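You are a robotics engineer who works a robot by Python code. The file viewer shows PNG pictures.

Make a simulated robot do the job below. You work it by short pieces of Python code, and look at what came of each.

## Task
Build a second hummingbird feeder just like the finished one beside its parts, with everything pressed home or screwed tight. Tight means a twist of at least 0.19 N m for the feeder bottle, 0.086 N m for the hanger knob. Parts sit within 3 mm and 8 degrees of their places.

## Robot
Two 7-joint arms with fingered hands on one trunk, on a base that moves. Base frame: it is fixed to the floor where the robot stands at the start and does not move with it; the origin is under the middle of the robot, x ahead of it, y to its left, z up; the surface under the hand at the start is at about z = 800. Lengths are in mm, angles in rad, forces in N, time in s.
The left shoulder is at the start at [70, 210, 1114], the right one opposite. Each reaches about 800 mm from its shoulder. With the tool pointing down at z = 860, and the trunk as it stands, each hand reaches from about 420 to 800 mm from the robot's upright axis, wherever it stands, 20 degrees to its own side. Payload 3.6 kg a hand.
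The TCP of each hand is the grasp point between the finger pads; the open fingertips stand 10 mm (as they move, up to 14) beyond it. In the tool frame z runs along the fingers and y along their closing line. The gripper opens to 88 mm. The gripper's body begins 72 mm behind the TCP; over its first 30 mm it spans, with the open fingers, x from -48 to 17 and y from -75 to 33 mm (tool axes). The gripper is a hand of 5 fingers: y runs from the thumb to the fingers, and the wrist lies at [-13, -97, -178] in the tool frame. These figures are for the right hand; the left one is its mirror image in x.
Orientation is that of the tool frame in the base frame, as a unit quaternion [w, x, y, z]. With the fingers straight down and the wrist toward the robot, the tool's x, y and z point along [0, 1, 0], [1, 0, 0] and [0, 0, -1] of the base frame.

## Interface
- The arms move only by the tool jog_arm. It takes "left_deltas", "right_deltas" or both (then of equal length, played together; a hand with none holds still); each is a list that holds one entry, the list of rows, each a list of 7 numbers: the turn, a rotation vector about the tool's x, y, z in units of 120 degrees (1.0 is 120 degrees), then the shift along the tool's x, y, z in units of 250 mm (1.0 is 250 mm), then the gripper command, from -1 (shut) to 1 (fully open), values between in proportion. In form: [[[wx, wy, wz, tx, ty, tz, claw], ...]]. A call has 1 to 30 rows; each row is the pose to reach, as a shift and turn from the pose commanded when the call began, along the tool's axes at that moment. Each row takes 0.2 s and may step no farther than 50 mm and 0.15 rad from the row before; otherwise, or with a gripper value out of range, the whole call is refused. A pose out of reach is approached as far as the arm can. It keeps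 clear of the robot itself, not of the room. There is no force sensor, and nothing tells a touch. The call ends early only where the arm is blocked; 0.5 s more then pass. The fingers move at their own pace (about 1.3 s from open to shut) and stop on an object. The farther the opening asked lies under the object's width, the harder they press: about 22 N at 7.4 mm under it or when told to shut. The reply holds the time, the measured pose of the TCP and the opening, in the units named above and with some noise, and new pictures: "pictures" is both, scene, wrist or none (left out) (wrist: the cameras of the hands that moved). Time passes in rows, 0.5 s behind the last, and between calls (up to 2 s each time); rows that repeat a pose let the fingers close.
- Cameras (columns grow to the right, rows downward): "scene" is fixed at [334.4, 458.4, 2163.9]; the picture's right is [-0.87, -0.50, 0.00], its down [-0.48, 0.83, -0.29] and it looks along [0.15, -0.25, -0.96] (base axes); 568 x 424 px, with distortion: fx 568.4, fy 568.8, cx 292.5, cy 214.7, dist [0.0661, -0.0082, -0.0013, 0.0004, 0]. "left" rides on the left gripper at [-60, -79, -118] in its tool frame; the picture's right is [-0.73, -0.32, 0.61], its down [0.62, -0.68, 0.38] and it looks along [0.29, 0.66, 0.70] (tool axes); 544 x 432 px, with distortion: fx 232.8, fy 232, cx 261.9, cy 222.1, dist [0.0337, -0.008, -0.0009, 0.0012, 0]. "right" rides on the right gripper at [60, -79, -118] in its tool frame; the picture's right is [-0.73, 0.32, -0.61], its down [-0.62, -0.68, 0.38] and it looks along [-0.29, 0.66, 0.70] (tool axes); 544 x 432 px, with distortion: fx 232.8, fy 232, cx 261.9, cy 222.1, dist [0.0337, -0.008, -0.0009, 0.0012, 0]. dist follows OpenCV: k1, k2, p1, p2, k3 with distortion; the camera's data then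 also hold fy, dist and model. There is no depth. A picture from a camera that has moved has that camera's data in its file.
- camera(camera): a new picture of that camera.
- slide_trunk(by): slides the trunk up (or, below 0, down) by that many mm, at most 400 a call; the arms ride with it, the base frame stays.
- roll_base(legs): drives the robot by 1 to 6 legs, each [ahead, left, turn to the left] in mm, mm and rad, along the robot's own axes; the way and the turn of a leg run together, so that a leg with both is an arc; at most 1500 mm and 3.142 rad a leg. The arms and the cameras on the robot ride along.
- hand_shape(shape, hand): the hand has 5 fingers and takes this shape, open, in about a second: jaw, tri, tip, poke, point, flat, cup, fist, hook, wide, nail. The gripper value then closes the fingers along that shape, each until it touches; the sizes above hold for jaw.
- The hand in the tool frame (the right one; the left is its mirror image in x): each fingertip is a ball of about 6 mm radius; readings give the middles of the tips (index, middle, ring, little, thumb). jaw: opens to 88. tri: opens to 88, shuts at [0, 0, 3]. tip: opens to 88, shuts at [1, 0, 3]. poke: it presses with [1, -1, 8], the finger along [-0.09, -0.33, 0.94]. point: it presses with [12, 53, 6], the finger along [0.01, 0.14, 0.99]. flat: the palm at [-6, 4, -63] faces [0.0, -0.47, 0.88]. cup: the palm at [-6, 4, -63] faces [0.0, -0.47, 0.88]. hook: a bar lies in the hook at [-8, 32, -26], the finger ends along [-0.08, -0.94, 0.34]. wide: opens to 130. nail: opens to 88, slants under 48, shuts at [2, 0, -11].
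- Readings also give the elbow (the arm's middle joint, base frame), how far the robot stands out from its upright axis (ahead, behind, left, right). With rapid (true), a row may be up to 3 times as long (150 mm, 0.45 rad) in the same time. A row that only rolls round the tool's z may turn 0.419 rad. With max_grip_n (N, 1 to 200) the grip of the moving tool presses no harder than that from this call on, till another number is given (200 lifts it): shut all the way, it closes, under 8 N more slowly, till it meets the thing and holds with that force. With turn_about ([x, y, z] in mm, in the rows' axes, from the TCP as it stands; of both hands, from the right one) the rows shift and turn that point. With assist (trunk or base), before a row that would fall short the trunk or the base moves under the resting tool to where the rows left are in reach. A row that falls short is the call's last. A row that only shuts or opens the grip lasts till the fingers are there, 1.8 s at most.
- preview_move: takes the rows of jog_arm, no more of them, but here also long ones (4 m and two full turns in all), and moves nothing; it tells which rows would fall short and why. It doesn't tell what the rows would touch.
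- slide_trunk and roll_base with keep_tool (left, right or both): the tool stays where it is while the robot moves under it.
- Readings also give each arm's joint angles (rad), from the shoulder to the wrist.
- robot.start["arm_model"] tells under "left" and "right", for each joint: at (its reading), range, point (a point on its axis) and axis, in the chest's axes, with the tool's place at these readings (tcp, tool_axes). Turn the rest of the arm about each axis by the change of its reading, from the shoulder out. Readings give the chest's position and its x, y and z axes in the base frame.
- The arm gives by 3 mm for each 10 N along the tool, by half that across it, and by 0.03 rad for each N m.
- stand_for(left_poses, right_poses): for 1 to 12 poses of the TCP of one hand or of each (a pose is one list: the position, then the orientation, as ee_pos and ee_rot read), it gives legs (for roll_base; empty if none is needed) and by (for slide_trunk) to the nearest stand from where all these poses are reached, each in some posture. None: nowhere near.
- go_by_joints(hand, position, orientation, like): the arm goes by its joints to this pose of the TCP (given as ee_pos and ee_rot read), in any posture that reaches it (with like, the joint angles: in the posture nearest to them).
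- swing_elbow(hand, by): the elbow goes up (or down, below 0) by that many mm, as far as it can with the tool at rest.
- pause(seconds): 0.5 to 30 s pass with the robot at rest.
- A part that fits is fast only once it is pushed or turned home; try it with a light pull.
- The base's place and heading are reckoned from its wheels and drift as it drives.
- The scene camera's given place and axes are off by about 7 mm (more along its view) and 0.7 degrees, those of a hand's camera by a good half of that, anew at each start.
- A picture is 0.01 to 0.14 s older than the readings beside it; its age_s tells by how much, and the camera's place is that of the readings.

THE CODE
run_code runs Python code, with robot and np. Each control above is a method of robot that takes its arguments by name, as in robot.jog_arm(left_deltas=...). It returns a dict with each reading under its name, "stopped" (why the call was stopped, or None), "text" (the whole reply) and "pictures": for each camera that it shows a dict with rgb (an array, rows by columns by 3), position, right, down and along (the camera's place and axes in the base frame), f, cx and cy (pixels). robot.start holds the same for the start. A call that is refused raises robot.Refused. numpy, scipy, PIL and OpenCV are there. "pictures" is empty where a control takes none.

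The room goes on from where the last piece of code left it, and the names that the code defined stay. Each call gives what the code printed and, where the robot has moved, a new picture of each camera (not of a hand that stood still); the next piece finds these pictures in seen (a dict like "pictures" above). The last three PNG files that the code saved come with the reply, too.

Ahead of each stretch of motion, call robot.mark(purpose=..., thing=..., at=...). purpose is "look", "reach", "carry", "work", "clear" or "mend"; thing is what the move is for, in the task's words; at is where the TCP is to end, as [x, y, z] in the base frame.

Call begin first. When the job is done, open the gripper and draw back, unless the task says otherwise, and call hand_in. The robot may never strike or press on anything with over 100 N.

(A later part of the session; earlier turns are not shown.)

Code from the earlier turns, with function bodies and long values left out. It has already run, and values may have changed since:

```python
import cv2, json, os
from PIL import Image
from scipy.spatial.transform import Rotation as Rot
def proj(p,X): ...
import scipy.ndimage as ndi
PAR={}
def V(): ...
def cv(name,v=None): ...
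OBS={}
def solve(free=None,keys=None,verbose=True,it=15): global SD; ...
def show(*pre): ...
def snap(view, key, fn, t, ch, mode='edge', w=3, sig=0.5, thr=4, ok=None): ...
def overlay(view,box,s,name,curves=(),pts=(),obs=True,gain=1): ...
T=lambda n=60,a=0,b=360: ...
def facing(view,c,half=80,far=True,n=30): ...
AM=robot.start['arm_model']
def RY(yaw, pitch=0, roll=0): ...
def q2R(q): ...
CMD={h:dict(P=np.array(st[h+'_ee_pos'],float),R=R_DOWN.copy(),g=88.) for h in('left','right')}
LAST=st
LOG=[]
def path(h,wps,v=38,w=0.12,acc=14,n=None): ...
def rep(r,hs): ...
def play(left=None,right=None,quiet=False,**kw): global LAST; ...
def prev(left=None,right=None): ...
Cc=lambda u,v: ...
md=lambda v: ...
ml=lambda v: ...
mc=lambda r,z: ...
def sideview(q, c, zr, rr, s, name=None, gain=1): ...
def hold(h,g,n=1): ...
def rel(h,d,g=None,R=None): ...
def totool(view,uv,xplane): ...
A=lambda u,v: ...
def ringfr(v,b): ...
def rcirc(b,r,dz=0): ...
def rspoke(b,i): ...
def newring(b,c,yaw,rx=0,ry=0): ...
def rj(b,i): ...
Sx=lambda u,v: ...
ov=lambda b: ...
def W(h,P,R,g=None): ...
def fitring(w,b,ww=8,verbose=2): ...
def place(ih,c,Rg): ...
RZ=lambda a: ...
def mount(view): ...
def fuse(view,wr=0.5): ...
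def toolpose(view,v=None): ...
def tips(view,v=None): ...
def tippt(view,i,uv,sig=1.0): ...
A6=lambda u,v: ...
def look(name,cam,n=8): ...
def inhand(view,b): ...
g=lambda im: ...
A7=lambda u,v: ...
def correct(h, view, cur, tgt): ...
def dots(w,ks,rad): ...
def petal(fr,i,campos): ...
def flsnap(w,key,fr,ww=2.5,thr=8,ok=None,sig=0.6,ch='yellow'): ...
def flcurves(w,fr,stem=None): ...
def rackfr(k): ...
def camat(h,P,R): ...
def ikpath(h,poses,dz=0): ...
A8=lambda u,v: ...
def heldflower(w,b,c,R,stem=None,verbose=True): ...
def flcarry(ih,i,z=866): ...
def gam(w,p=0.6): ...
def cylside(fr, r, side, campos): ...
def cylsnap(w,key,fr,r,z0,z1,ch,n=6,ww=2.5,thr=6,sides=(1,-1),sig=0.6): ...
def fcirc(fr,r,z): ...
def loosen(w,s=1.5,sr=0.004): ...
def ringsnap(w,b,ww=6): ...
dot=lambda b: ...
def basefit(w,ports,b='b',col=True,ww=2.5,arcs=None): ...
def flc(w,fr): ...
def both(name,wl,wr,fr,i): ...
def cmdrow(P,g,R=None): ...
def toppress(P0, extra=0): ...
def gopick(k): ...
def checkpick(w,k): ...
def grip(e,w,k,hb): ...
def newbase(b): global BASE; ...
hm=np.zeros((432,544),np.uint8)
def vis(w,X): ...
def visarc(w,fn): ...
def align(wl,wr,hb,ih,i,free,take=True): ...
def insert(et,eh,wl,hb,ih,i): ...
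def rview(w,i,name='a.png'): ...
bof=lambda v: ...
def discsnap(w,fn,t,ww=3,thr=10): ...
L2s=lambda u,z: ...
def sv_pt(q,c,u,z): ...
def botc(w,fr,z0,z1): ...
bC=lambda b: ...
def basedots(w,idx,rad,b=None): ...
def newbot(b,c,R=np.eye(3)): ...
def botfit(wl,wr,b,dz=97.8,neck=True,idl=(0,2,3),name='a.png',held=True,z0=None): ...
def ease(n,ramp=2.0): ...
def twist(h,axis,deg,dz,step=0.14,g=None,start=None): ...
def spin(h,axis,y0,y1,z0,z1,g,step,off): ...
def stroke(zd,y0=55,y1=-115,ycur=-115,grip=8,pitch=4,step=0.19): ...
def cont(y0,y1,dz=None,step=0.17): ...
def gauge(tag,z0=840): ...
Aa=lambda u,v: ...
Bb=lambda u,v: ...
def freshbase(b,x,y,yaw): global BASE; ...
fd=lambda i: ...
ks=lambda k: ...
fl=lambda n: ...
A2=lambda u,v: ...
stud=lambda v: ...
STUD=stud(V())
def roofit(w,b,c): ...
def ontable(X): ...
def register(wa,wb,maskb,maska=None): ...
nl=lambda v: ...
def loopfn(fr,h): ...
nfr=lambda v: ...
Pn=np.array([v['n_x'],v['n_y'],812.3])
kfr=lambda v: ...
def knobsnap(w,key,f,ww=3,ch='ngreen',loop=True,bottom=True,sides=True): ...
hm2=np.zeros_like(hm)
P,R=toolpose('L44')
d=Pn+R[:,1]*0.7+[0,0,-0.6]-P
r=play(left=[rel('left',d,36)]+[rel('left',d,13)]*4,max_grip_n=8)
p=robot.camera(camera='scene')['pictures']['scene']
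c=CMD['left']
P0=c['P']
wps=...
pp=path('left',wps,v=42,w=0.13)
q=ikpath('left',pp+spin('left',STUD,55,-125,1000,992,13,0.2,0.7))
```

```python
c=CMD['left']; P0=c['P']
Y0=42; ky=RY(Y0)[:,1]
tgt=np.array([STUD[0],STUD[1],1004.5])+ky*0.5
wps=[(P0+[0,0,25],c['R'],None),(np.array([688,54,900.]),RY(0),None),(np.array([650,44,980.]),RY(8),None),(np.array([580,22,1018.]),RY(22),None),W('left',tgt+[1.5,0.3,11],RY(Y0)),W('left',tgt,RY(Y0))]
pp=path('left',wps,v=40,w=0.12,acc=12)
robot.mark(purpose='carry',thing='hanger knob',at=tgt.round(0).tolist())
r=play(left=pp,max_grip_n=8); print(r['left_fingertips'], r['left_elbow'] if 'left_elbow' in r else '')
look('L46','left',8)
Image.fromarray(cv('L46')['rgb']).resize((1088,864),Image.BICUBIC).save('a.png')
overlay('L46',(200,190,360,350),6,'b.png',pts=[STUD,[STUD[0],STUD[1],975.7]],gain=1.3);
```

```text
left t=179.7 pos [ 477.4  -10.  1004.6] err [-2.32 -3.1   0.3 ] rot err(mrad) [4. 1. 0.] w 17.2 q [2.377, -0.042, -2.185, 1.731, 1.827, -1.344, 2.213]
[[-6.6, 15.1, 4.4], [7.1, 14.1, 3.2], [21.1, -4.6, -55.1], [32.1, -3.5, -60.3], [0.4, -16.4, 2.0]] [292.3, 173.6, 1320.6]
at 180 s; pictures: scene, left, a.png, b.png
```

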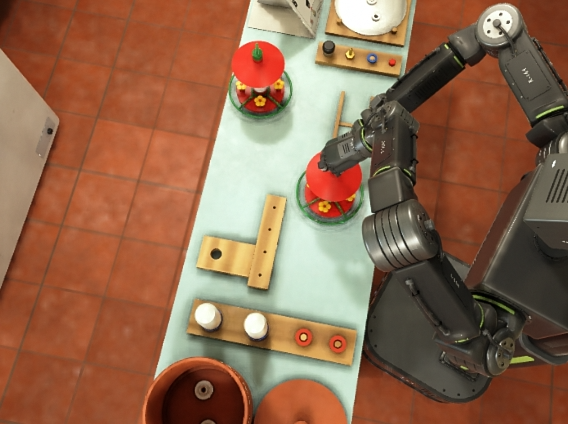

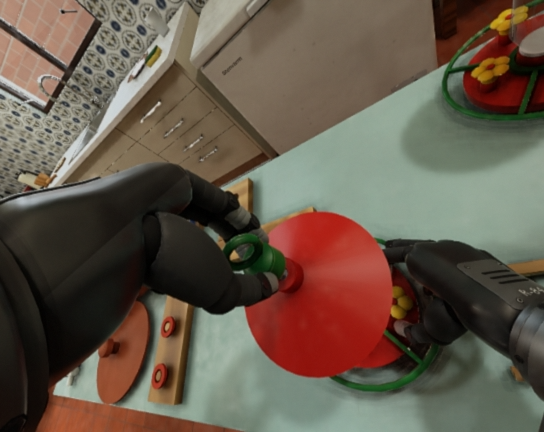

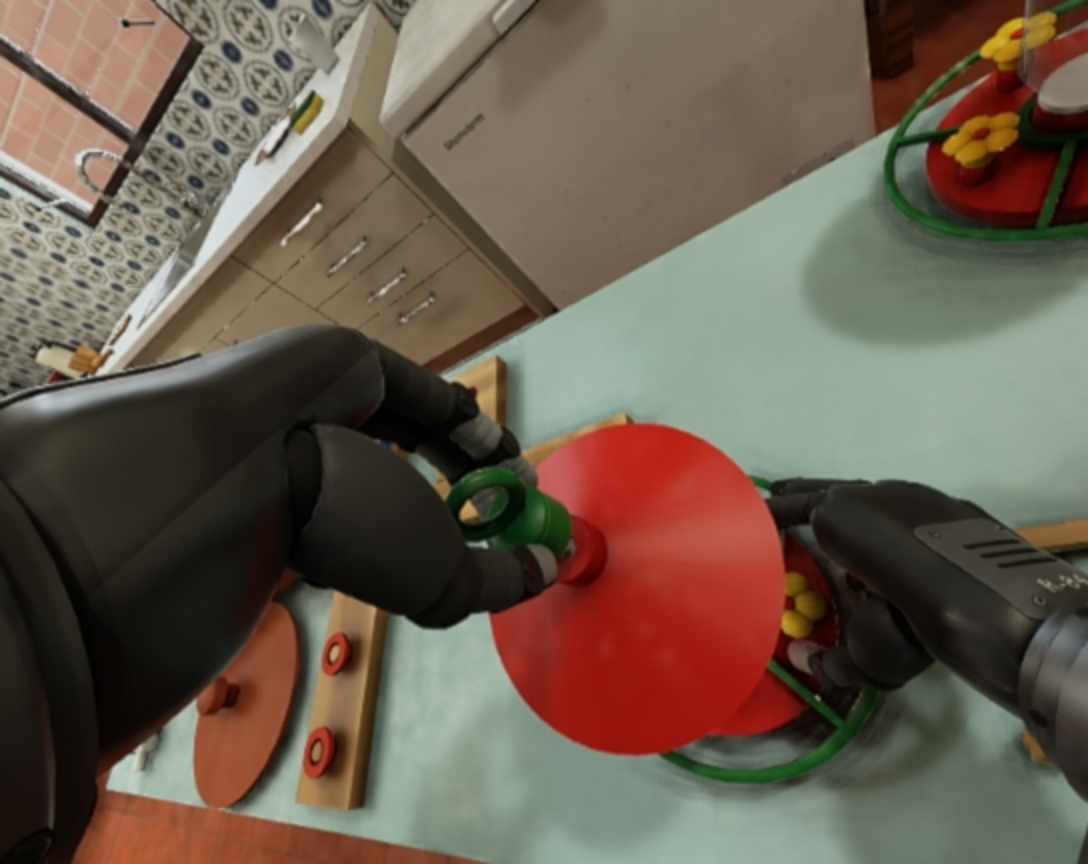

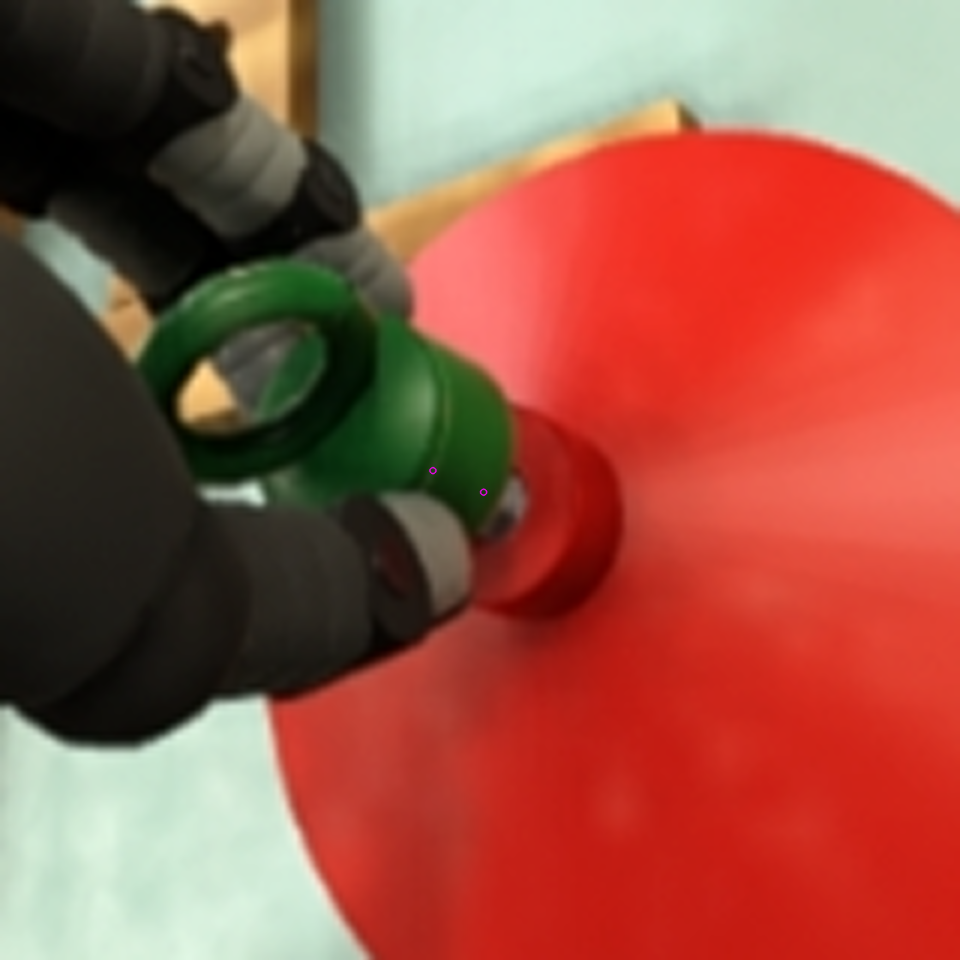

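```python
w='L46'; v=V(); print([ (k,round(v[k],2)) for k in v if k.startswith('r_')]); dz=v['r_z']-v['r_bz']; print(dz)
print([k for k in v if k.endswith('_rx')][-6:])
def roof2(w,b,c=None,z=975.7):
    newring(b,[STUD[0],STUD[1],z],0)
    for n,s in(('rx',.004),('ry',.004),('yaw',1e-5),('x',3),('y',3),('z',2)): PAR[b+'_'+n][2]=s
    f=lambda v:ringfr(v,b)
    for it in range(3):
        snap(w,b+'roof',fcirc(f,'d_roofR',dz),T(120),'red','edge',5 if it==0 else 2.5,thr=14,ok=lambda u:not hm2[int(u[1]),int(u[0])])
        solve(free=lambda n:n.startswith(b+'_'),keys=lambda k:k[0]==w and k[1].startswith(b),verbose=1.0 if it==2 else False)
    c,R=f(V()); print('boss top',c,R[:,2].round(4),len(OBS[(w,b+'roof')]['t'])); return f
fr=roof2(w,'q46')
# knob in hand
P,R=toolpose(w); c0=P+R@np.array([0.3,-0.5,12.4]); newring('k46',c0,np.radians(42+10))
for n,s in(('rx',.03),('ry',.03),('yaw',.2),('x',1.5),('y',1.5),('z',.7)): PAR['k46_'+n][2]=s
fk_=lambda v:ringfr(v,'k46')
for it in range(3):
    print(knobsnap(w,'k46',fk_,2.5))
    solve(free=lambda n:n.startswith('k46_'),keys=lambda k:k[0]==w and k[1].startswith('k46'),verbose=1.0 if it==2 else False)
show('k46_'); print(inhand(w,'k46'), P)
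overlay(w,(210,210,330,330),8,'b.png',[fcirc(fr,'d_bossR',0),fcirc(fr,'d_holeR',0),fcirc(fk_,'d_knobR',0),fcirc(fk_,'d_knobR',14),loopfn(fk_,28.3)],gain=1.3);
overlay(w,(230,190,410,390),5,'a.png',[fcirc(fr,'d_roofR',dz)],gain=1.1);
```

```text
[('r_x', np.float64(402.68)), ('r_y', np.float64(199.14)), ('r_z', np.float64(802.9)), ('r_bz', np.float64(836.09))]
-33.183176628202204
['t36_rx', 'u39_rx', 'u40_rx', 'u41_rx', 'u42_rx', 'u43_rx']
boss top [476.81  -8.71 974.44] [-0. -0.  1.] 86
[0, 5, 17]
[0, 5, 19]
[0, 5, 19]
   ('L46', 'k46loop') rms 0.51 19
k46_x=478.3(0.4); k46_y=-9.7(1.0); k46_z=992.4(0.6); k46_yaw=0.9114(0.1); k46_rx=0.0062(0.0244); k46_ry=0.0350(0.0202)
(array([-0.2 ,  0.36, 12.25]), array([[ 0.18,  0.98, -0.02],
       [ 0.98, -0.18,  0.03],
       [ 0.02, -0.03, -1.  ]])) [ 477.88   -9.88 1004.68]
at 180 s; pictures: b.png, a.png
```

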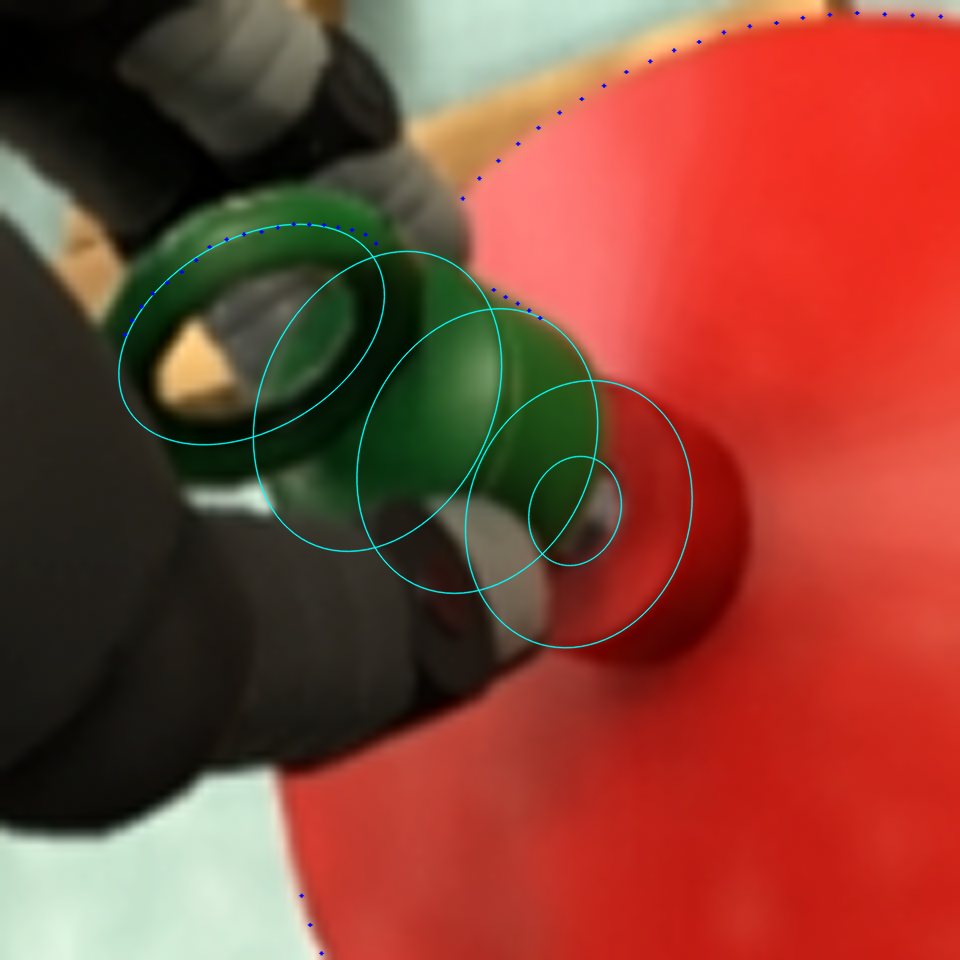

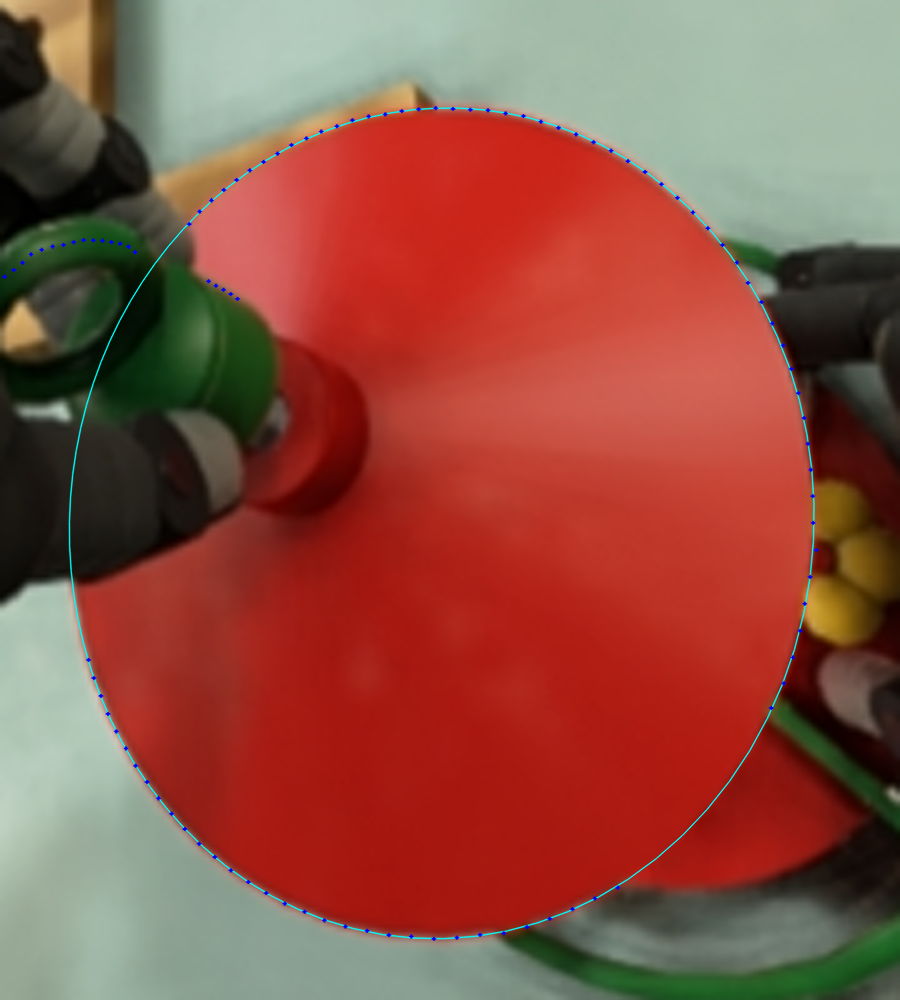

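```python
okf=lambda u:not hm2[int(u[1]),int(u[0])]
PAR['k46_z'][1]=P[2]-12.4; PAR['k46_z'][2]=0.3
for it in range(3):
    c=fk_(V())[0]
    n=snap(w,'k46bot',fcirc(fk_,'d_knobR',0),facing(w,c,50,False,16)+np.radians(40),'green','edge',2.5,0.4,3)
    solve(free=lambda n:n.startswith('k46_'),keys=lambda k:k[0]==w and k[1].startswith('k46'),verbose=1.0 if it==2 else False)
print(n); show('k46_'); print(inhand(w,'k46')[0])
overlay(w,(230,230,320,320),10,'b.png',[fcirc(fr,'d_bossR',0),fcirc(fr,'d_holeR',0),fcirc(fr,'d_bossR',-9),fcirc(fk_,'d_knobR',0)],gain=1.5);
for zz in (974.5,975.7):
    PAR['q46_z'][0]=PAR['q46_z'][1]=zz; PAR['q46_z'][2]=0.05; PAR['q46_rx'][2]=PAR['q46_ry'][2]=0.02
    solve(free=lambda n:n.startswith('q46_'),keys=lambda k:k[0]==w and k[1].startswith('q46'),verbose=0.1); show('q46_')
print(cv(w)['position'])
for b in ('u43','u42','u41'): show(b+'_')
```

```text
   ('L46', 'k46bot') rms 0.59 11
11
k46_x=478.3(0.2); k46_y=-10.0(0.4); k46_z=992.3(0.3); k46_yaw=0.9024(0.1); k46_rx=0.0009(0.0160); k46_ry=0.0372(0.0140)
[-0.39  0.21 12.35]
   ('L46', 'q46roof') rms 0.17 86
q46_x=476.8(0.2); q46_y=-8.7(0.1); q46_z=974.5(0.0482); q46_yaw=-0.0000(0.0000); q46_rx=0.0027(0.0038); q46_ry=-0.0026(0.0034)
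   ('L46', 'q46roof') rms 0.44 86
q46_x=477.0(0.2); q46_y=-8.5(0.1); q46_z=975.7(0.0490); q46_yaw=-0.0000(0.0000); q46_rx=-0.0154(0.0038); q46_ry=0.0006(0.0035)
[ 458.21 -108.39 1117.04]
u43_x=477.0(0.0000); u43_y=-8.9(0.0000); u43_z=975.1(0.0000); u43_yaw=0.0000(0.0000); u43_rx=0.0094(0.0000); u43_ry=-0.0015(0.0000)
u42_x=477.9(0.0000); u42_y=-8.9(0.0000); u42_z=976.1(0.0000); u42_yaw=-0.0000(0.0000); u42_rx=0.0055(0.0000); u42_ry=0.0029(0.0000)
u41_x=477.3(0.0000); u41_y=-8.6(0.0000); u41_z=996.0(0.0000); u41_yaw=-0.0000(0.0000); u41_rx=0.0452(0.0000); u41_ry=-0.0163(0.0000)
at 180 s; pictures: b.png
```

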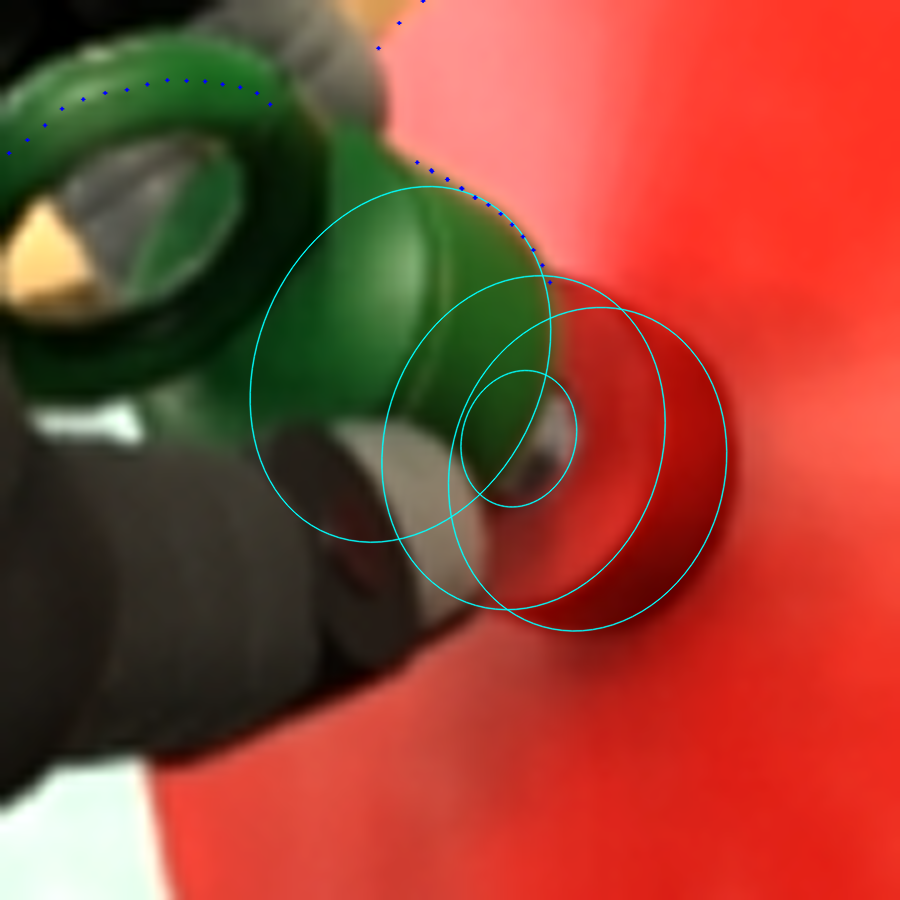

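```python
for t,c,r in LOG[-26:]:
    R=q2R(r['left_ee_rot']); print('%.1f'%t, np.array(r['left_ee_pos']), (np.array(r['left_ee_pos'])-c['left']['P']).round(1),'yaw %.0f'%np.degrees(np.arctan2(R[1,1],R[0,1])), c['left']['g'], r['left_grip_width'])
c=CMD['left']; P1=c['P']+[-0.9,1.9,0]
robot.mark(purpose='carry',thing='hanger knob',at=[478,-8,997])
r=play(left=[(P1+[0,0,-1.5],c['R'],13),(P1+[0,0,-4],c['R'],13),(P1+[0,0,-6.2],c['R'],13),(P1+[0,0,-7.5],c['R'],13)]); print(r['left_fingertips'])
look('L47','left',8)
def kfit(w,tag,yaw,fixz=True):
    fr=roof2(w,'q'+tag); P,R=toolpose(w); b='k'+tag
    newring(b,P+R@np.array([0.,0,12.4]),np.radians(yaw))
    for n,s in(('rx',.03),('ry',.03),('yaw',.2),('x',1.),('y',1.),('z',.7)): PAR[b+'_'+n][2]=s
    f=lambda v:ringfr(v,b)
    for it in range(3):
        knobsnap(w,b,f,2.5,bottom=False)
        snap(w,b+'bot',fcirc(f,'d_knobR',0),facing(w,f(V())[0],45,False,16)+np.radians(40),'green','edge',2.5,0.4,3)
        solve(free=lambda n:n.startswith(b+'_'),keys=lambda k:k[0]==w and k[1].startswith(b),verbose=False)
    show(b+'_'); print('in hand',inhand(w,b)[0],'TCP',P)
    overlay(w,(210,210,330,330),8,'b.png',[fcirc(fr,'d_bossR',0),fcirc(f,'d_knobR',0),loopfn(f,28.3)],gain=1.4); return fr,f
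kfit('L47','47',52);
```

```text
100.2 [471.9  -6.1 959.6] [-2.1 -0.9 -1.1] yaw 55 0.0 48.0
101.2 [470.2  -6.2 953. ] [-2.7 -1.3  0.4] yaw 55 0.0 48.0
102.4 [471.1  -5.3 945.1] [-1.6 -0.9  1. ] yaw 55 0.0 47.9
103.9 [469.6  -4.8 943.1] [-3.1 -0.4  3. ] yaw 55 0.0 47.5
109.3 [471.3 -10.8 942.1] [-1.6 -0.5  3. ] yaw -115 0.0 48.2
115.0 [472.1  -7.  942.2] [-1.6 -1.2  0.9] yaw 55 0 49.0
119.1 [470.   -9.6 939.5] [-1.5 -0.   0.6] yaw -115 0 47.9
124.6 [472.   -5.9 940. ] [-1.7 -0.1 -0.2] yaw 55 0 50.0
129.0 [469.7 -11.  939. ] [-1.8 -1.4  1. ] yaw -115 0 50.4
135.3 [471.3  -8.  939.5] [-1.9 -2.1  0.9] yaw 55 0 48.8
138.5 [471.3  -9.8 937.9] [-1.7 -0.2  1. ] yaw -60 0 48.1
140.5 [469.  -10.9 937.6] [-2.  -1.2  1.2] yaw -115 0 48.0
146.3 [470.2  -7.6 937.4] [-2.6 -1.2  0.2] yaw 55 0 48.0
148.8 [473.3 -10.6 935.9] [-0.3 -1.7 -0. ] yaw -19 0 48.1
150.6 [470.8  -9.8 935.2] [-2.8 -0.9 -0.7] yaw -20 78 77.4
152.5 [ 477.3   -7.4 1011.4] [-1.6 -0.1 -0.3] yaw -20 60.0 58.0
156.6 [404.2 197.3 832.4] [ 0.1 -2.5 -1.3] yaw -35 42.0 41.4
159.3 [403.3 198.7 834.2] [-1.2 -1.4  0.4] yaw -35 15 17.5
163.3 [ 477.7   -8.3 1006.1] [-2.4 -1.1 -0.8] yaw -20 15.0 17.0
165.2 [477.8  -8.1 994.4] [-0.9 -1.7  0.9] yaw -20 15.0 16.6
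167.1 [477.8  -7.7 975. ] [-1.1 -1.9  0.5] yaw -20 15.0 16.7
168.1 [477.1  -7.8 974. ] [-1.8 -2.   2.5] yaw -20 15.0 18.4
171.2 [476.9  -7.1 991.8] [-2.  -1.3  0.7] yaw -20 40.0 39.9
174.2 [693.   54.9 812.8] [-2.3 -1.9 -0.3] yaw -2 42.0 41.4
176.6 [692.8  55.3 813.4] [-2.3 -0.8 -0.3] yaw -2 13 17.5
179.7 [ 477.4  -10.  1004.6] [-2.3 -3.1  0.3] yaw 42 13.0 17.2
left t=180.7 pos [477.   -7.7 996.9] err [-1.82 -2.7   0.1 ] rot err(mrad) [4. 1. 0.] w 17.4 q [2.368, -0.04, -2.192, 1.747, 1.815, -1.333, 2.231]
[[-7.4, 15.2, 3.2], [7.1, 14.1, 3.2], [21.1, -4.6, -55.1], [32.1, -3.5, -60.3], [0.4, -16.4, 2.0]]
boss top [476.94  -8.21 974.  ] [-0. -0.  1.] 82
k47_x=477.7(0.2); k47_y=-7.6(0.5); k47_z=985.4(0.6); k47_yaw=0.9538(0.0413); k47_rx=-0.0064(0.0146); k47_ry=0.0192(0.0088)
in hand [-0.36  0.55 12.03] TCP [477.08  -7.73 997.39]
at 181 s; pictures: scene, left, b.png
```

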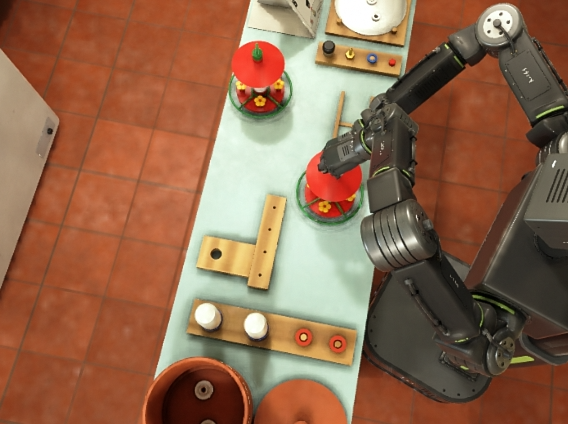

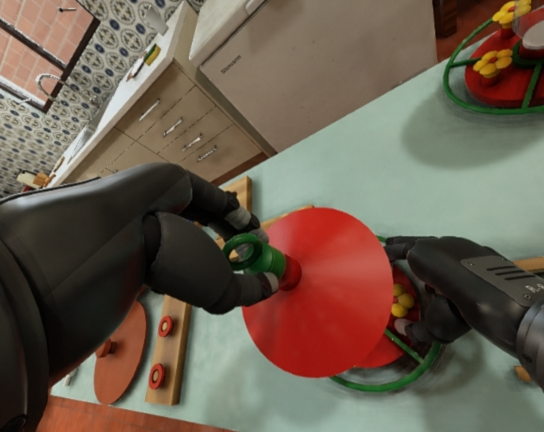

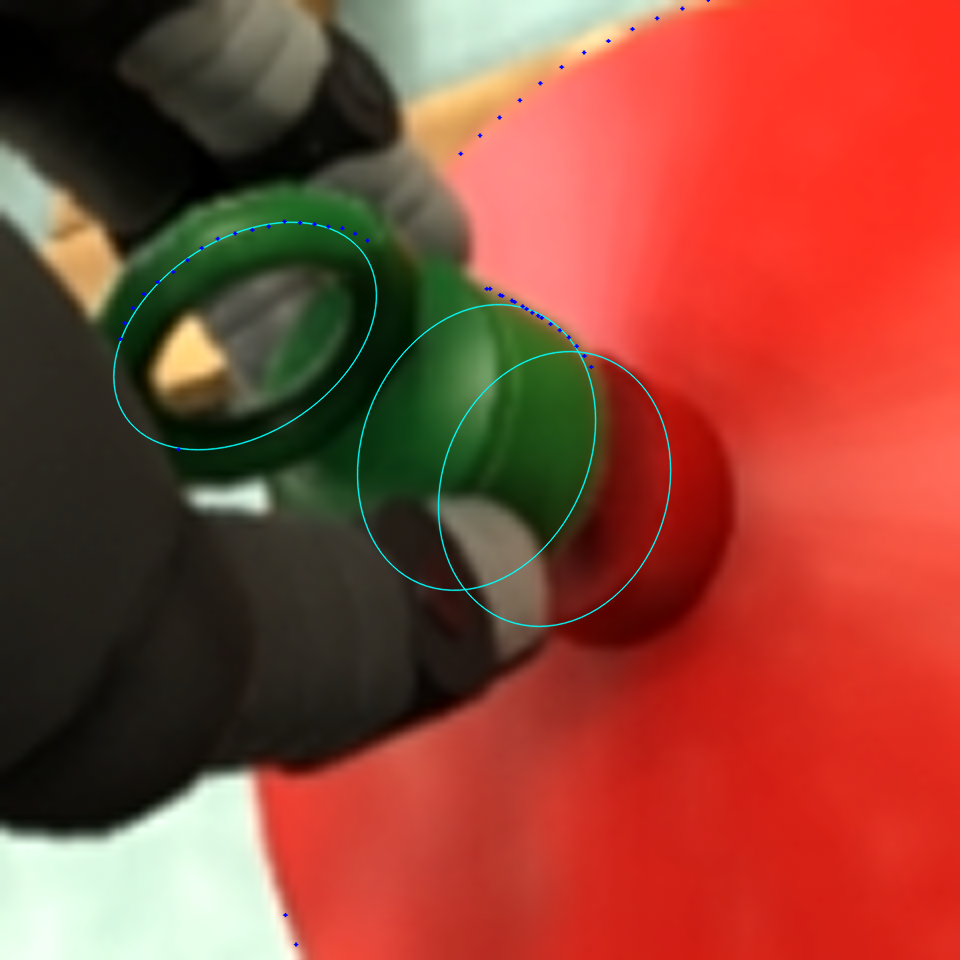

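```python
c=CMD['left']; P1=c['P']+[-0.2,-0.3,0]
robot.mark(purpose='carry',thing='hanger knob',at=[477,-8,993])
r=play(left=[(P1+[0,0,-2],c['R'],13),(P1+[0,0,-4],c['R'],13)]); print(r['left_fingertips'])
look('L48','left',8); kfit('L48','48',54);
```

```text
left t=181.5 pos [476.9  -7.2 994.1] err [-1.72 -1.9   1.3 ] rot err(mrad) [ 4. -1.  0.] w 17.5 q [2.344, -0.028, -2.175, 1.749, 1.791, -1.354, 2.243]
[[-7.2, 14.6, 4.2], [6.9, 12.6, 2.2], [21.1, -4.6, -55.1], [32.1, -3.5, -60.3], [0.4, -16.4, 2.0]]
boss top [477.2   -7.53 974.24] [-0. -0.  1.] 82
k48_x=477.3(0.2); k48_y=-7.4(0.5); k48_z=981.6(0.6); k48_yaw=0.9030(0.0394); k48_rx=0.0025(0.0142); k48_ry=0.0262(0.0084)
in hand [-0.33  0.24 12.15] TCP [476.88  -7.4  993.71]
at 182 s; pictures: scene, left, b.png
```

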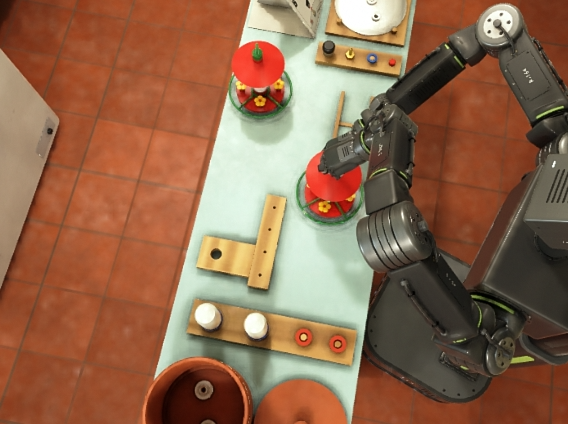

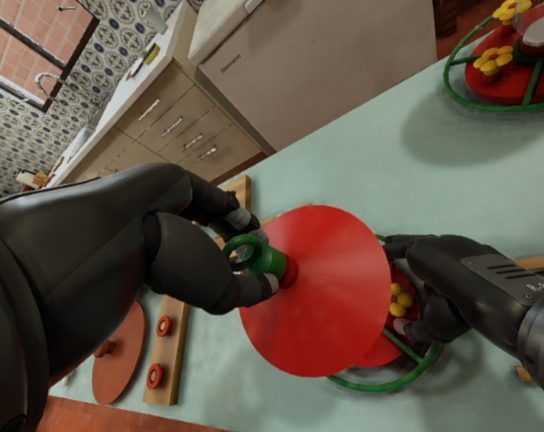

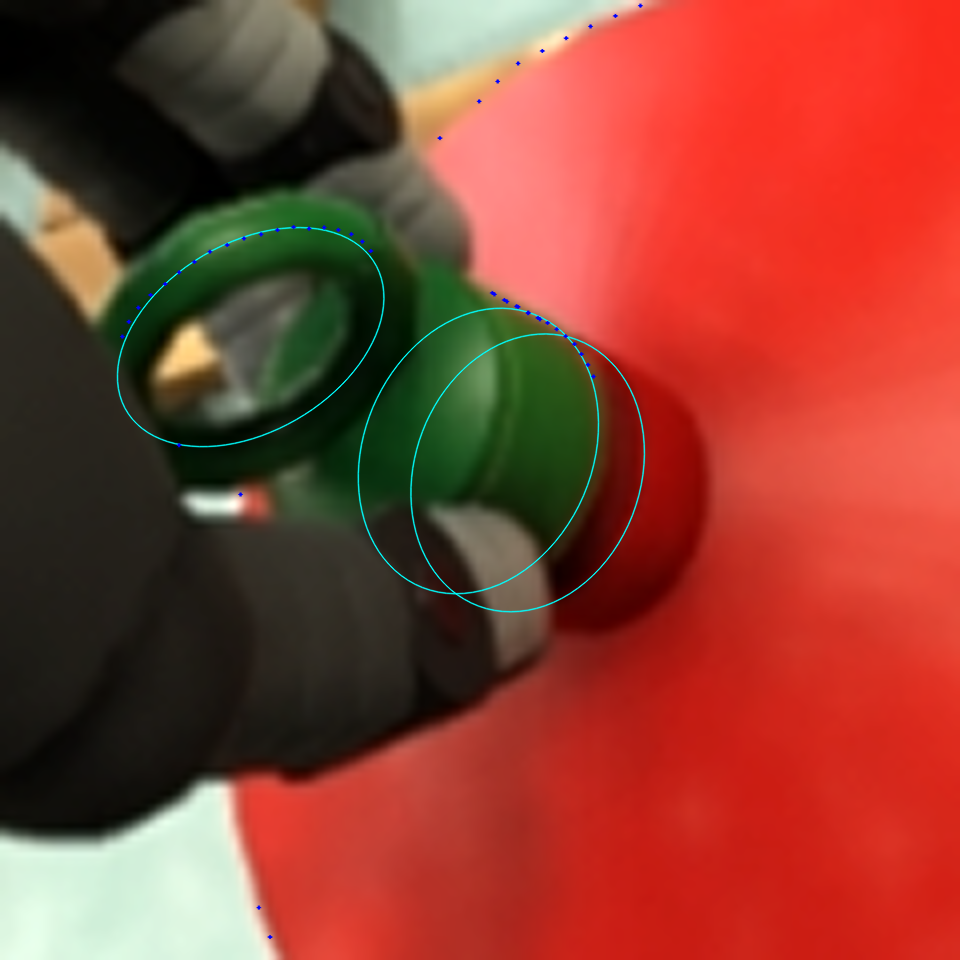

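```python
KAX=np.array([477.3,-8.0])
def kP(yaw,z): return np.array([KAX[0]+1.8,KAX[1]+np.interp(yaw,[-125,-20,42],[0.6,1.3,2.3]),z])
def kspin(y0,y1,z0,z1,g,step):
    n=int(np.ceil(abs(np.radians(y1-y0))/step+2))
    return [(kP(y0+(y1-y0)*u,z0+(z1-z0)*u),RY(y0+(y1-y0)*u),g) for u in ease(n)]
z=CMD['left']['P'][2]; print(CMD['left']['P'],kP(42,z), Rot.from_matrix(CMD['left']['R']@RY(42).T).as_rotvec())
robot.mark(purpose='work',thing='hanger knob',at=[477,-8,992])
r=play(left=kspin(42,-122,z-0.2,z-1.4,13,0.2)); print(r['left_fingertips'], r['right_fingertips'], r['right_ee_pos'])
look('L49','left',8); kfit('L49','49',-112);
```

```text
[478.62  -5.3  992.8 ] [479.1  -5.7 992.8] [ 0. -0. -0.]
left t=185.4 pos [476.1  -7.7 992.7] err [-3.   -0.32  1.3 ] rot err(mrad) [-1. -2.  1.] w 18.5 q [1.731, 0.393, -1.62, 1.415, 2.3, -1.325, -1.171]
[[-6.3, 15.5, 2.4], [8.3, 13.4, 2.5], [21.5, -2.9, -54.4], [32.1, -3.5, -60.3], [-0.7, -15.1, 2.0]] [[7.1, 26.1, 3.2], [-8.7, 28.3, 2.5], [-21.2, -5.8, -46.8], [-30.6, -7.4, -51.8], [1.5, -27.5, 2.3]] [490.0, -51.0, 833.0]
boss top [476.3   -8.82 974.33] [0. 0. 1.] 74
k49_x=476.1(0.2); k49_y=-8.1(0.8); k49_z=980.3(0.6); k49_yaw=-1.8234(0.1); k49_rx=0.0125(0.0229); k49_ry=0.0024(0.0142)
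in hand [-0.33  0.61 12.22] TCP [476.71  -7.77 992.57]
at 185 s; pictures: scene, left, b.png
```

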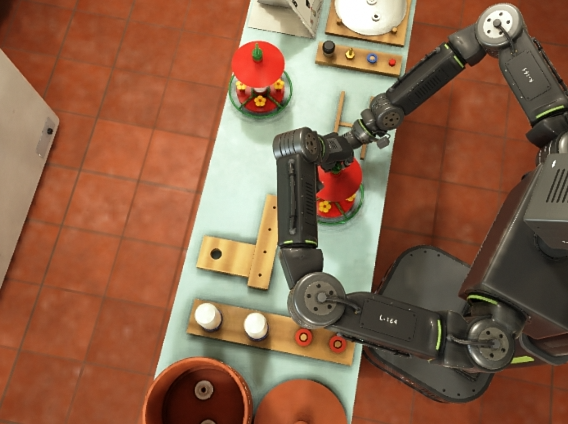

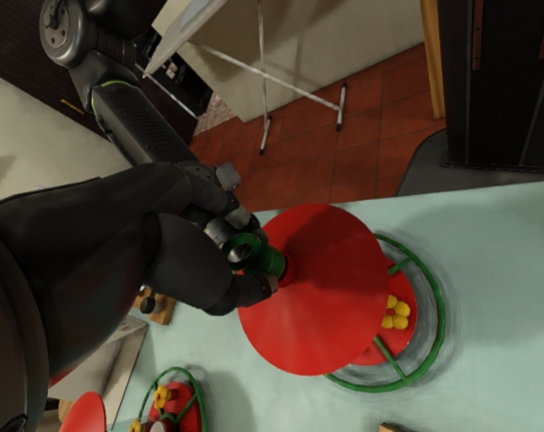

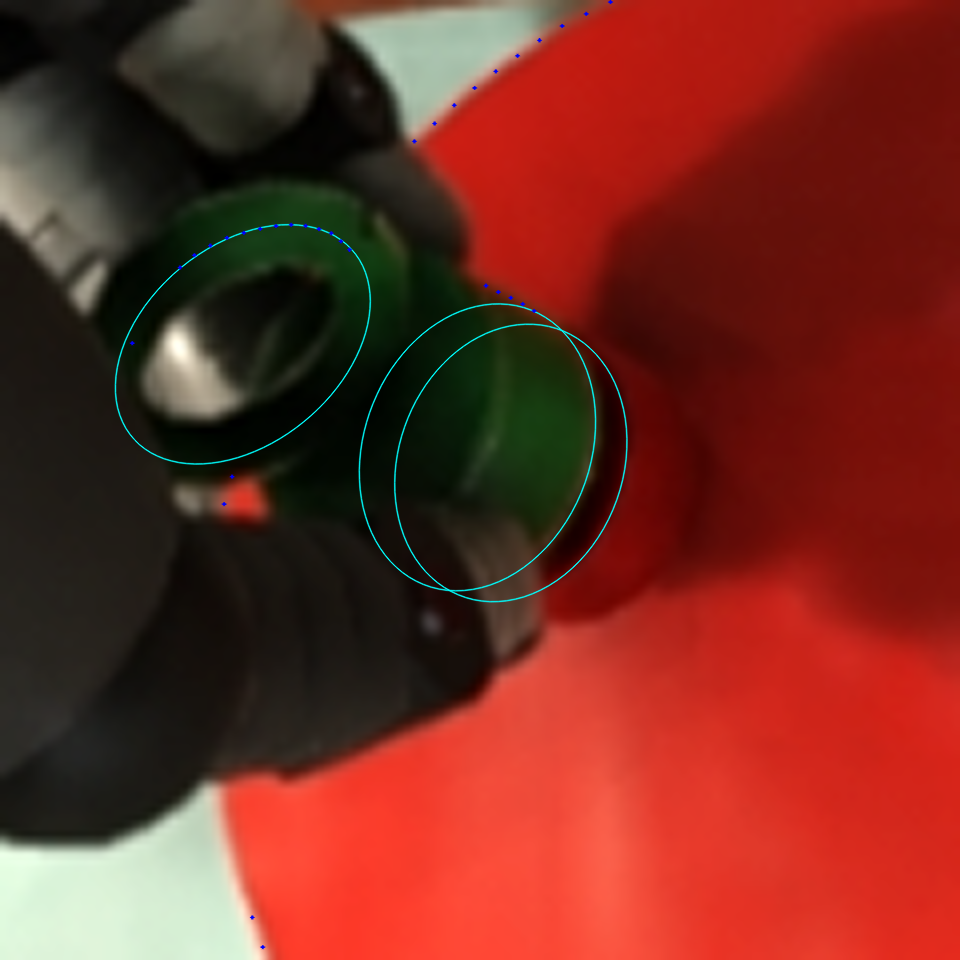

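```python
def kstroke(zb,y1=-122,ycur=-122,y0=42,grip=8,pitch=2.7,step=0.2,g=13,go=True):
    z=zb+11.6-0.3; c=CMD['left']
    a=[(c['P'],c['R'],36)]+kspin(ycur,y0,z+0.3,z,36,0.3)
    a+=[(a[-1][0],a[-1][1],g)]
    play(left=a,max_grip_n=grip,quiet=True); print(LAST['left_fingertips']); rep(LAST,['left'])
    if go:
        r=play(left=kspin(y0,y1,z-0.2,z-0.4-pitch*(y0-y1)/360,g,step)); print(r['left_fingertips']); return r
robot.mark(purpose='work',thing='hanger knob',at=[477,-8,990])
kstroke(980.3,go=False)
look('L50','left',8); kfit('L50','50',-104+180);
```

```text
[[-6.9, 13.6, 3.3], [7.1, 14.5, 2.6], [20.6, -6.7, -51.1], [29.8, -7.4, -56.5], [0.3, -17.4, 2.0]]
left t=191.0 pos [477.2  -7.1 991.6] err [-1.9 -1.4  0. ] rot err(mrad) [-2.  1. -1.] w 20.6 q [2.325, -0.024, -2.164, 1.747, 1.773, -1.361, 2.253]
boss top [476.16  -7.24 975.19] [-0. -0.  1.] 80
k50_x=477.0(0.2); k50_y=-5.0(0.6); k50_z=980.4(0.6); k50_yaw=1.2810(0.1); k50_rx=0.0186(0.0129); k50_ry=-0.0029(0.0100)
in hand [ 2.56  1.32 11.3 ] TCP [477.73  -7.81 991.72]
at 191 s; pictures: scene, left, b.png
```

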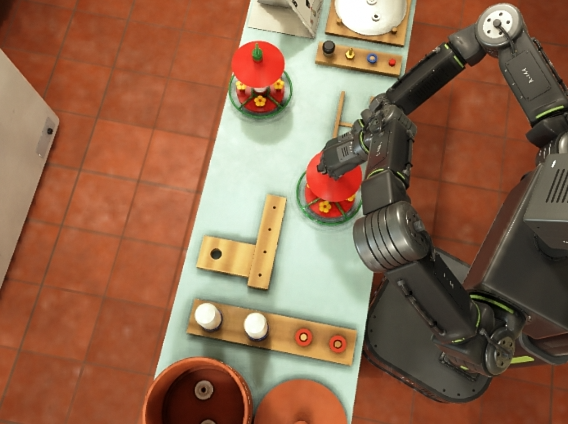

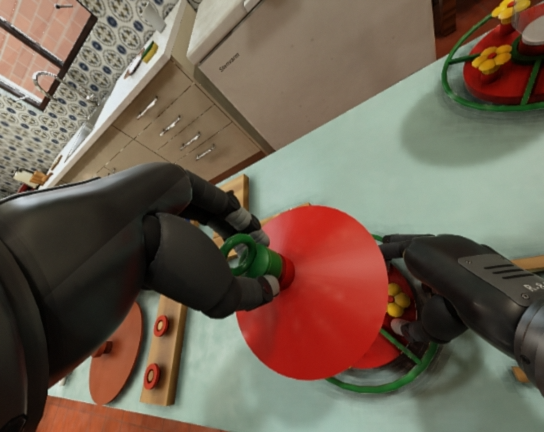

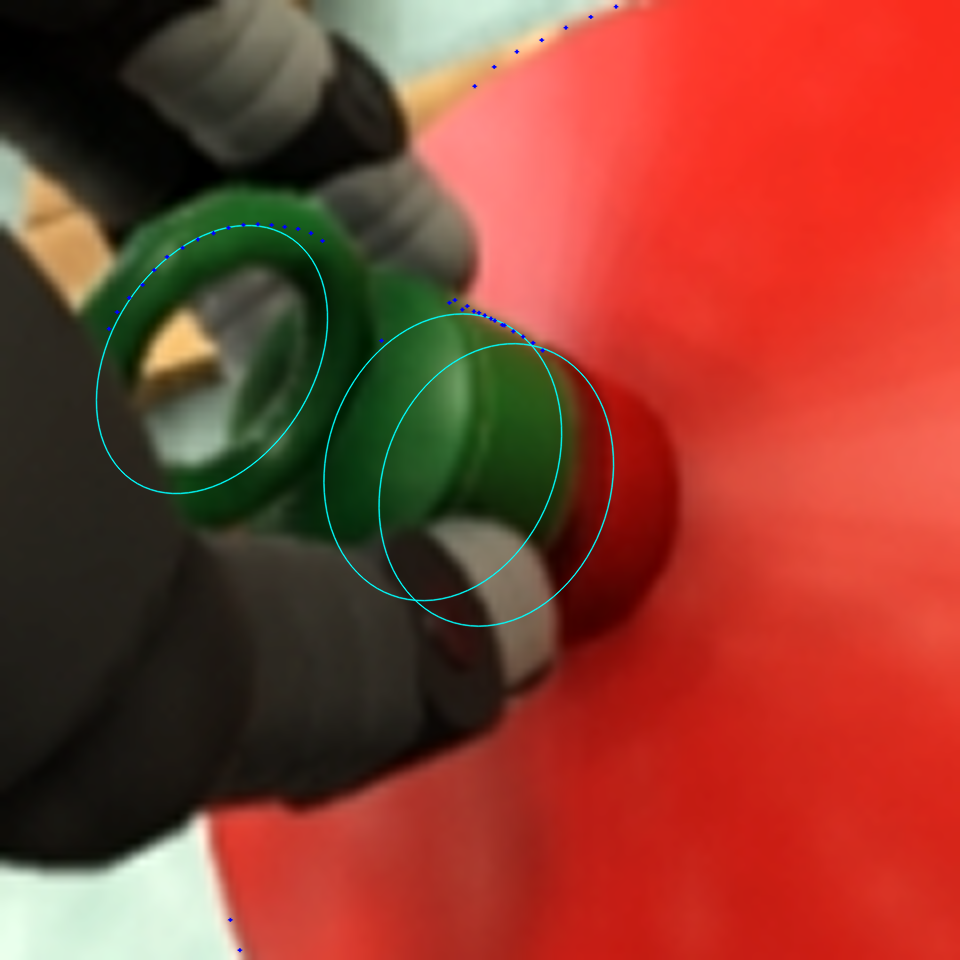

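```python
KAX=np.array([476.3,-7.8]); z=CMD['left']['P'][2]
r=play(left=kspin(42,-122,z-0.3,z-1.6,12,0.2)); print(r['left_fingertips'])
look('L51','left',8); kfit('L51','51',-122+35);
```

```text
left t=194.9 pos [477.   -8.6 991.7] err [-1.1  -1.42  1.7 ] rot err(mrad) [1. 2. 1.] w 19.0 q [1.747, 0.393, -1.642, 1.419, 2.323, -1.316, -1.18]
[[-6.9, 13.6, 3.3], [8.7, 14.5, 2.5], [22.1, -3.9, -55.3], [31.5, -5.4, -59.4], [-0.2, -16.9, 2.5]]
boss top [479.2   -9.04 975.16] [ 0. -0.  1.] 73
k51_x=479.2(0.2); k51_y=-7.0(0.5); k51_z=978.9(0.6); k51_yaw=-1.2283(0.1); k51_rx=0.0353(0.0239); k51_ry=-0.0323(0.0134)
in hand [ 1.2  -1.95 12.29] TCP [477.21  -8.   991.17]
at 195 s; pictures: scene, left, b.png
```

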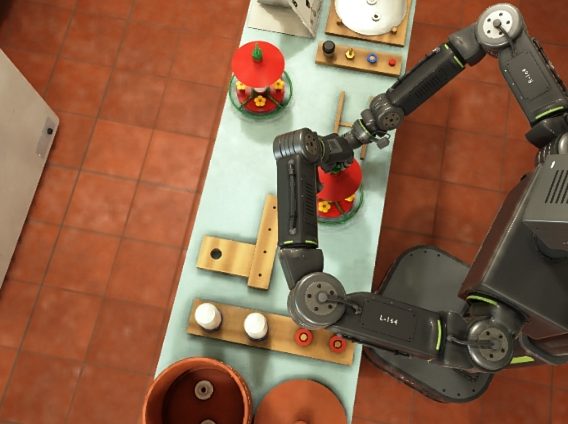

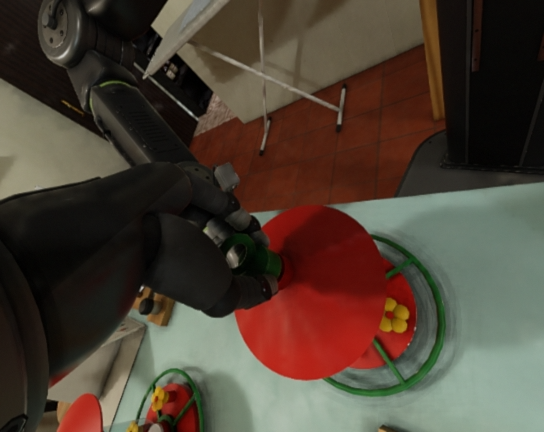

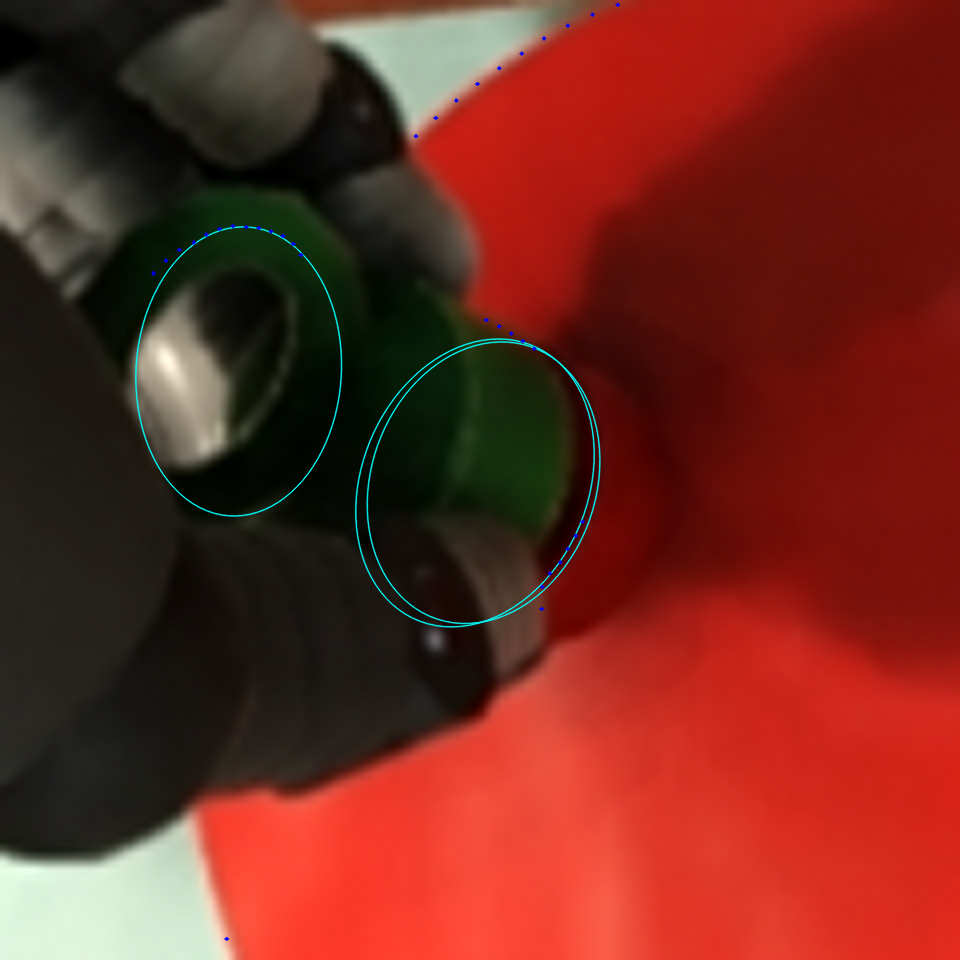

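```python
def unwrap(w,b,s=12,zr=(960,1000),ar=(-70,70)):
    q=cv(w); c,R=ringfr(V(),b); d=q['position'][:2]-c[:2]; a0=np.arctan2(d[1],d[0])
    zs=np.arange(zr[1],zr[0],-1/s)-975.7; As=a0+np.radians(np.linspace(ar[0],ar[1],int(12.25*np.radians(ar[1]-ar[0])*s*0.7)))
    ZZ,AA=np.meshgrid(zs,As,indexing='ij'); X=c+np.c_[12.25*np.cos(AA.ravel()),12.25*np.sin(AA.ravel()),ZZ.ravel()]
    uv=proj(q,X).astype(np.float32).reshape(len(zs),len(As),2)
    im=cv2.remap(q['rgb'],uv[...,0],uv[...,1],cv2.INTER_CUBIC); return im,zs+975.7
def gaps(names,name='a.png'):
    ims=[]
    for w,b in names:
        im,zs=unwrap(w,b); m=im[:,im.shape[1]//2-10:im.shape[1]//2+50].astype(float).mean(1); g=(m[:,1]-m[:,0])/(m[:,1]+m[:,0]+5)
        i0=np.argmin(abs(zs-985)); hi=g[i0]; lo=g[np.argmin(abs(zs-973))]; j=i0+np.argmax(g[i0:]<(hi+lo)/2)
        G=m[:,1]; d=np.gradient(ndi.gaussian_filter1d(G,4)); k0=np.argmin(abs(zs-987)); k1=np.argmin(abs(zs-973)); k=k0+np.argmin(d[k0:k1])
        print(w,'knob bottom (boss top=975.7): hue %.2f, green edge %.2f'%(zs[j],zs[k]))
        im=(255*(im/255.)**0.6).astype(np.uint8).copy()
        for z in range(965,1000,5):
            r_=int((1000-z)*12); cv2.line(im,(0,r_),(8,r_),(0,255,255),1); cv2.putText(im,str(z),(10,r_+4),0,0.4,(0,255,255),1)
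        cv2.putText(im,w,(80,15),0,0.5,(255,255,255),1); ims.append(im)
    Image.fromarray(np.hstack(ims)).save(name)
gaps([('L47','q47'),('L48','q48'),('L49','q49'),('L50','q50'),('L51','q51')])
for t,c,r in LOG[-7:]: print(round(t,1),r['left_ee_pos'],c['left']['P'])
for w in ('L47','L48','L49','L50','L51'): print(w,toolpose(w)[0], toolpose(w)[0][2]-V()['q'+w[1:]+'_z'])
```

```text
L47 knob bottom (boss top=975.7): hue 983.83, green edge 985.92
L48 knob bottom (boss top=975.7): hue 982.00, green edge 981.67
L49 knob bottom (boss top=975.7): hue 979.92, green edge 980.17
L50 knob bottom (boss top=975.7): hue 981.33, green edge 980.83
L51 knob bottom (boss top=975.7): hue 979.83, green edge 979.92
176.6 [692.8, 55.3, 813.4] [695.06  56.08 813.74]
179.7 [477.4, -10.0, 1004.6] [ 479.72   -6.9  1004.3 ]
180.7 [477.0, -7.7, 996.9] [478.82  -5.   996.8 ]
181.5 [476.9, -7.2, 994.1] [478.62  -5.3  992.8 ]
185.4 [476.1, -7.7, 992.7] [479.1   -7.38 991.4 ]
191.0 [477.2, -7.1, 991.6] [479.1  -5.7 991.6]
194.9 [477.0, -8.6, 991.7] [478.1   -7.18 990.  ]
L47 [477.08  -7.73 997.39] 23.3952456375265
L48 [476.88  -7.4  993.71] 19.474959296037127
L49 [476.71  -7.77 992.57] 18.238437576757633
L50 [477.73  -7.81 991.72] 16.53332491572587
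L51 [477.21  -8.   991.17] 16.00763362455075
at 195 s; pictures: a.png
```

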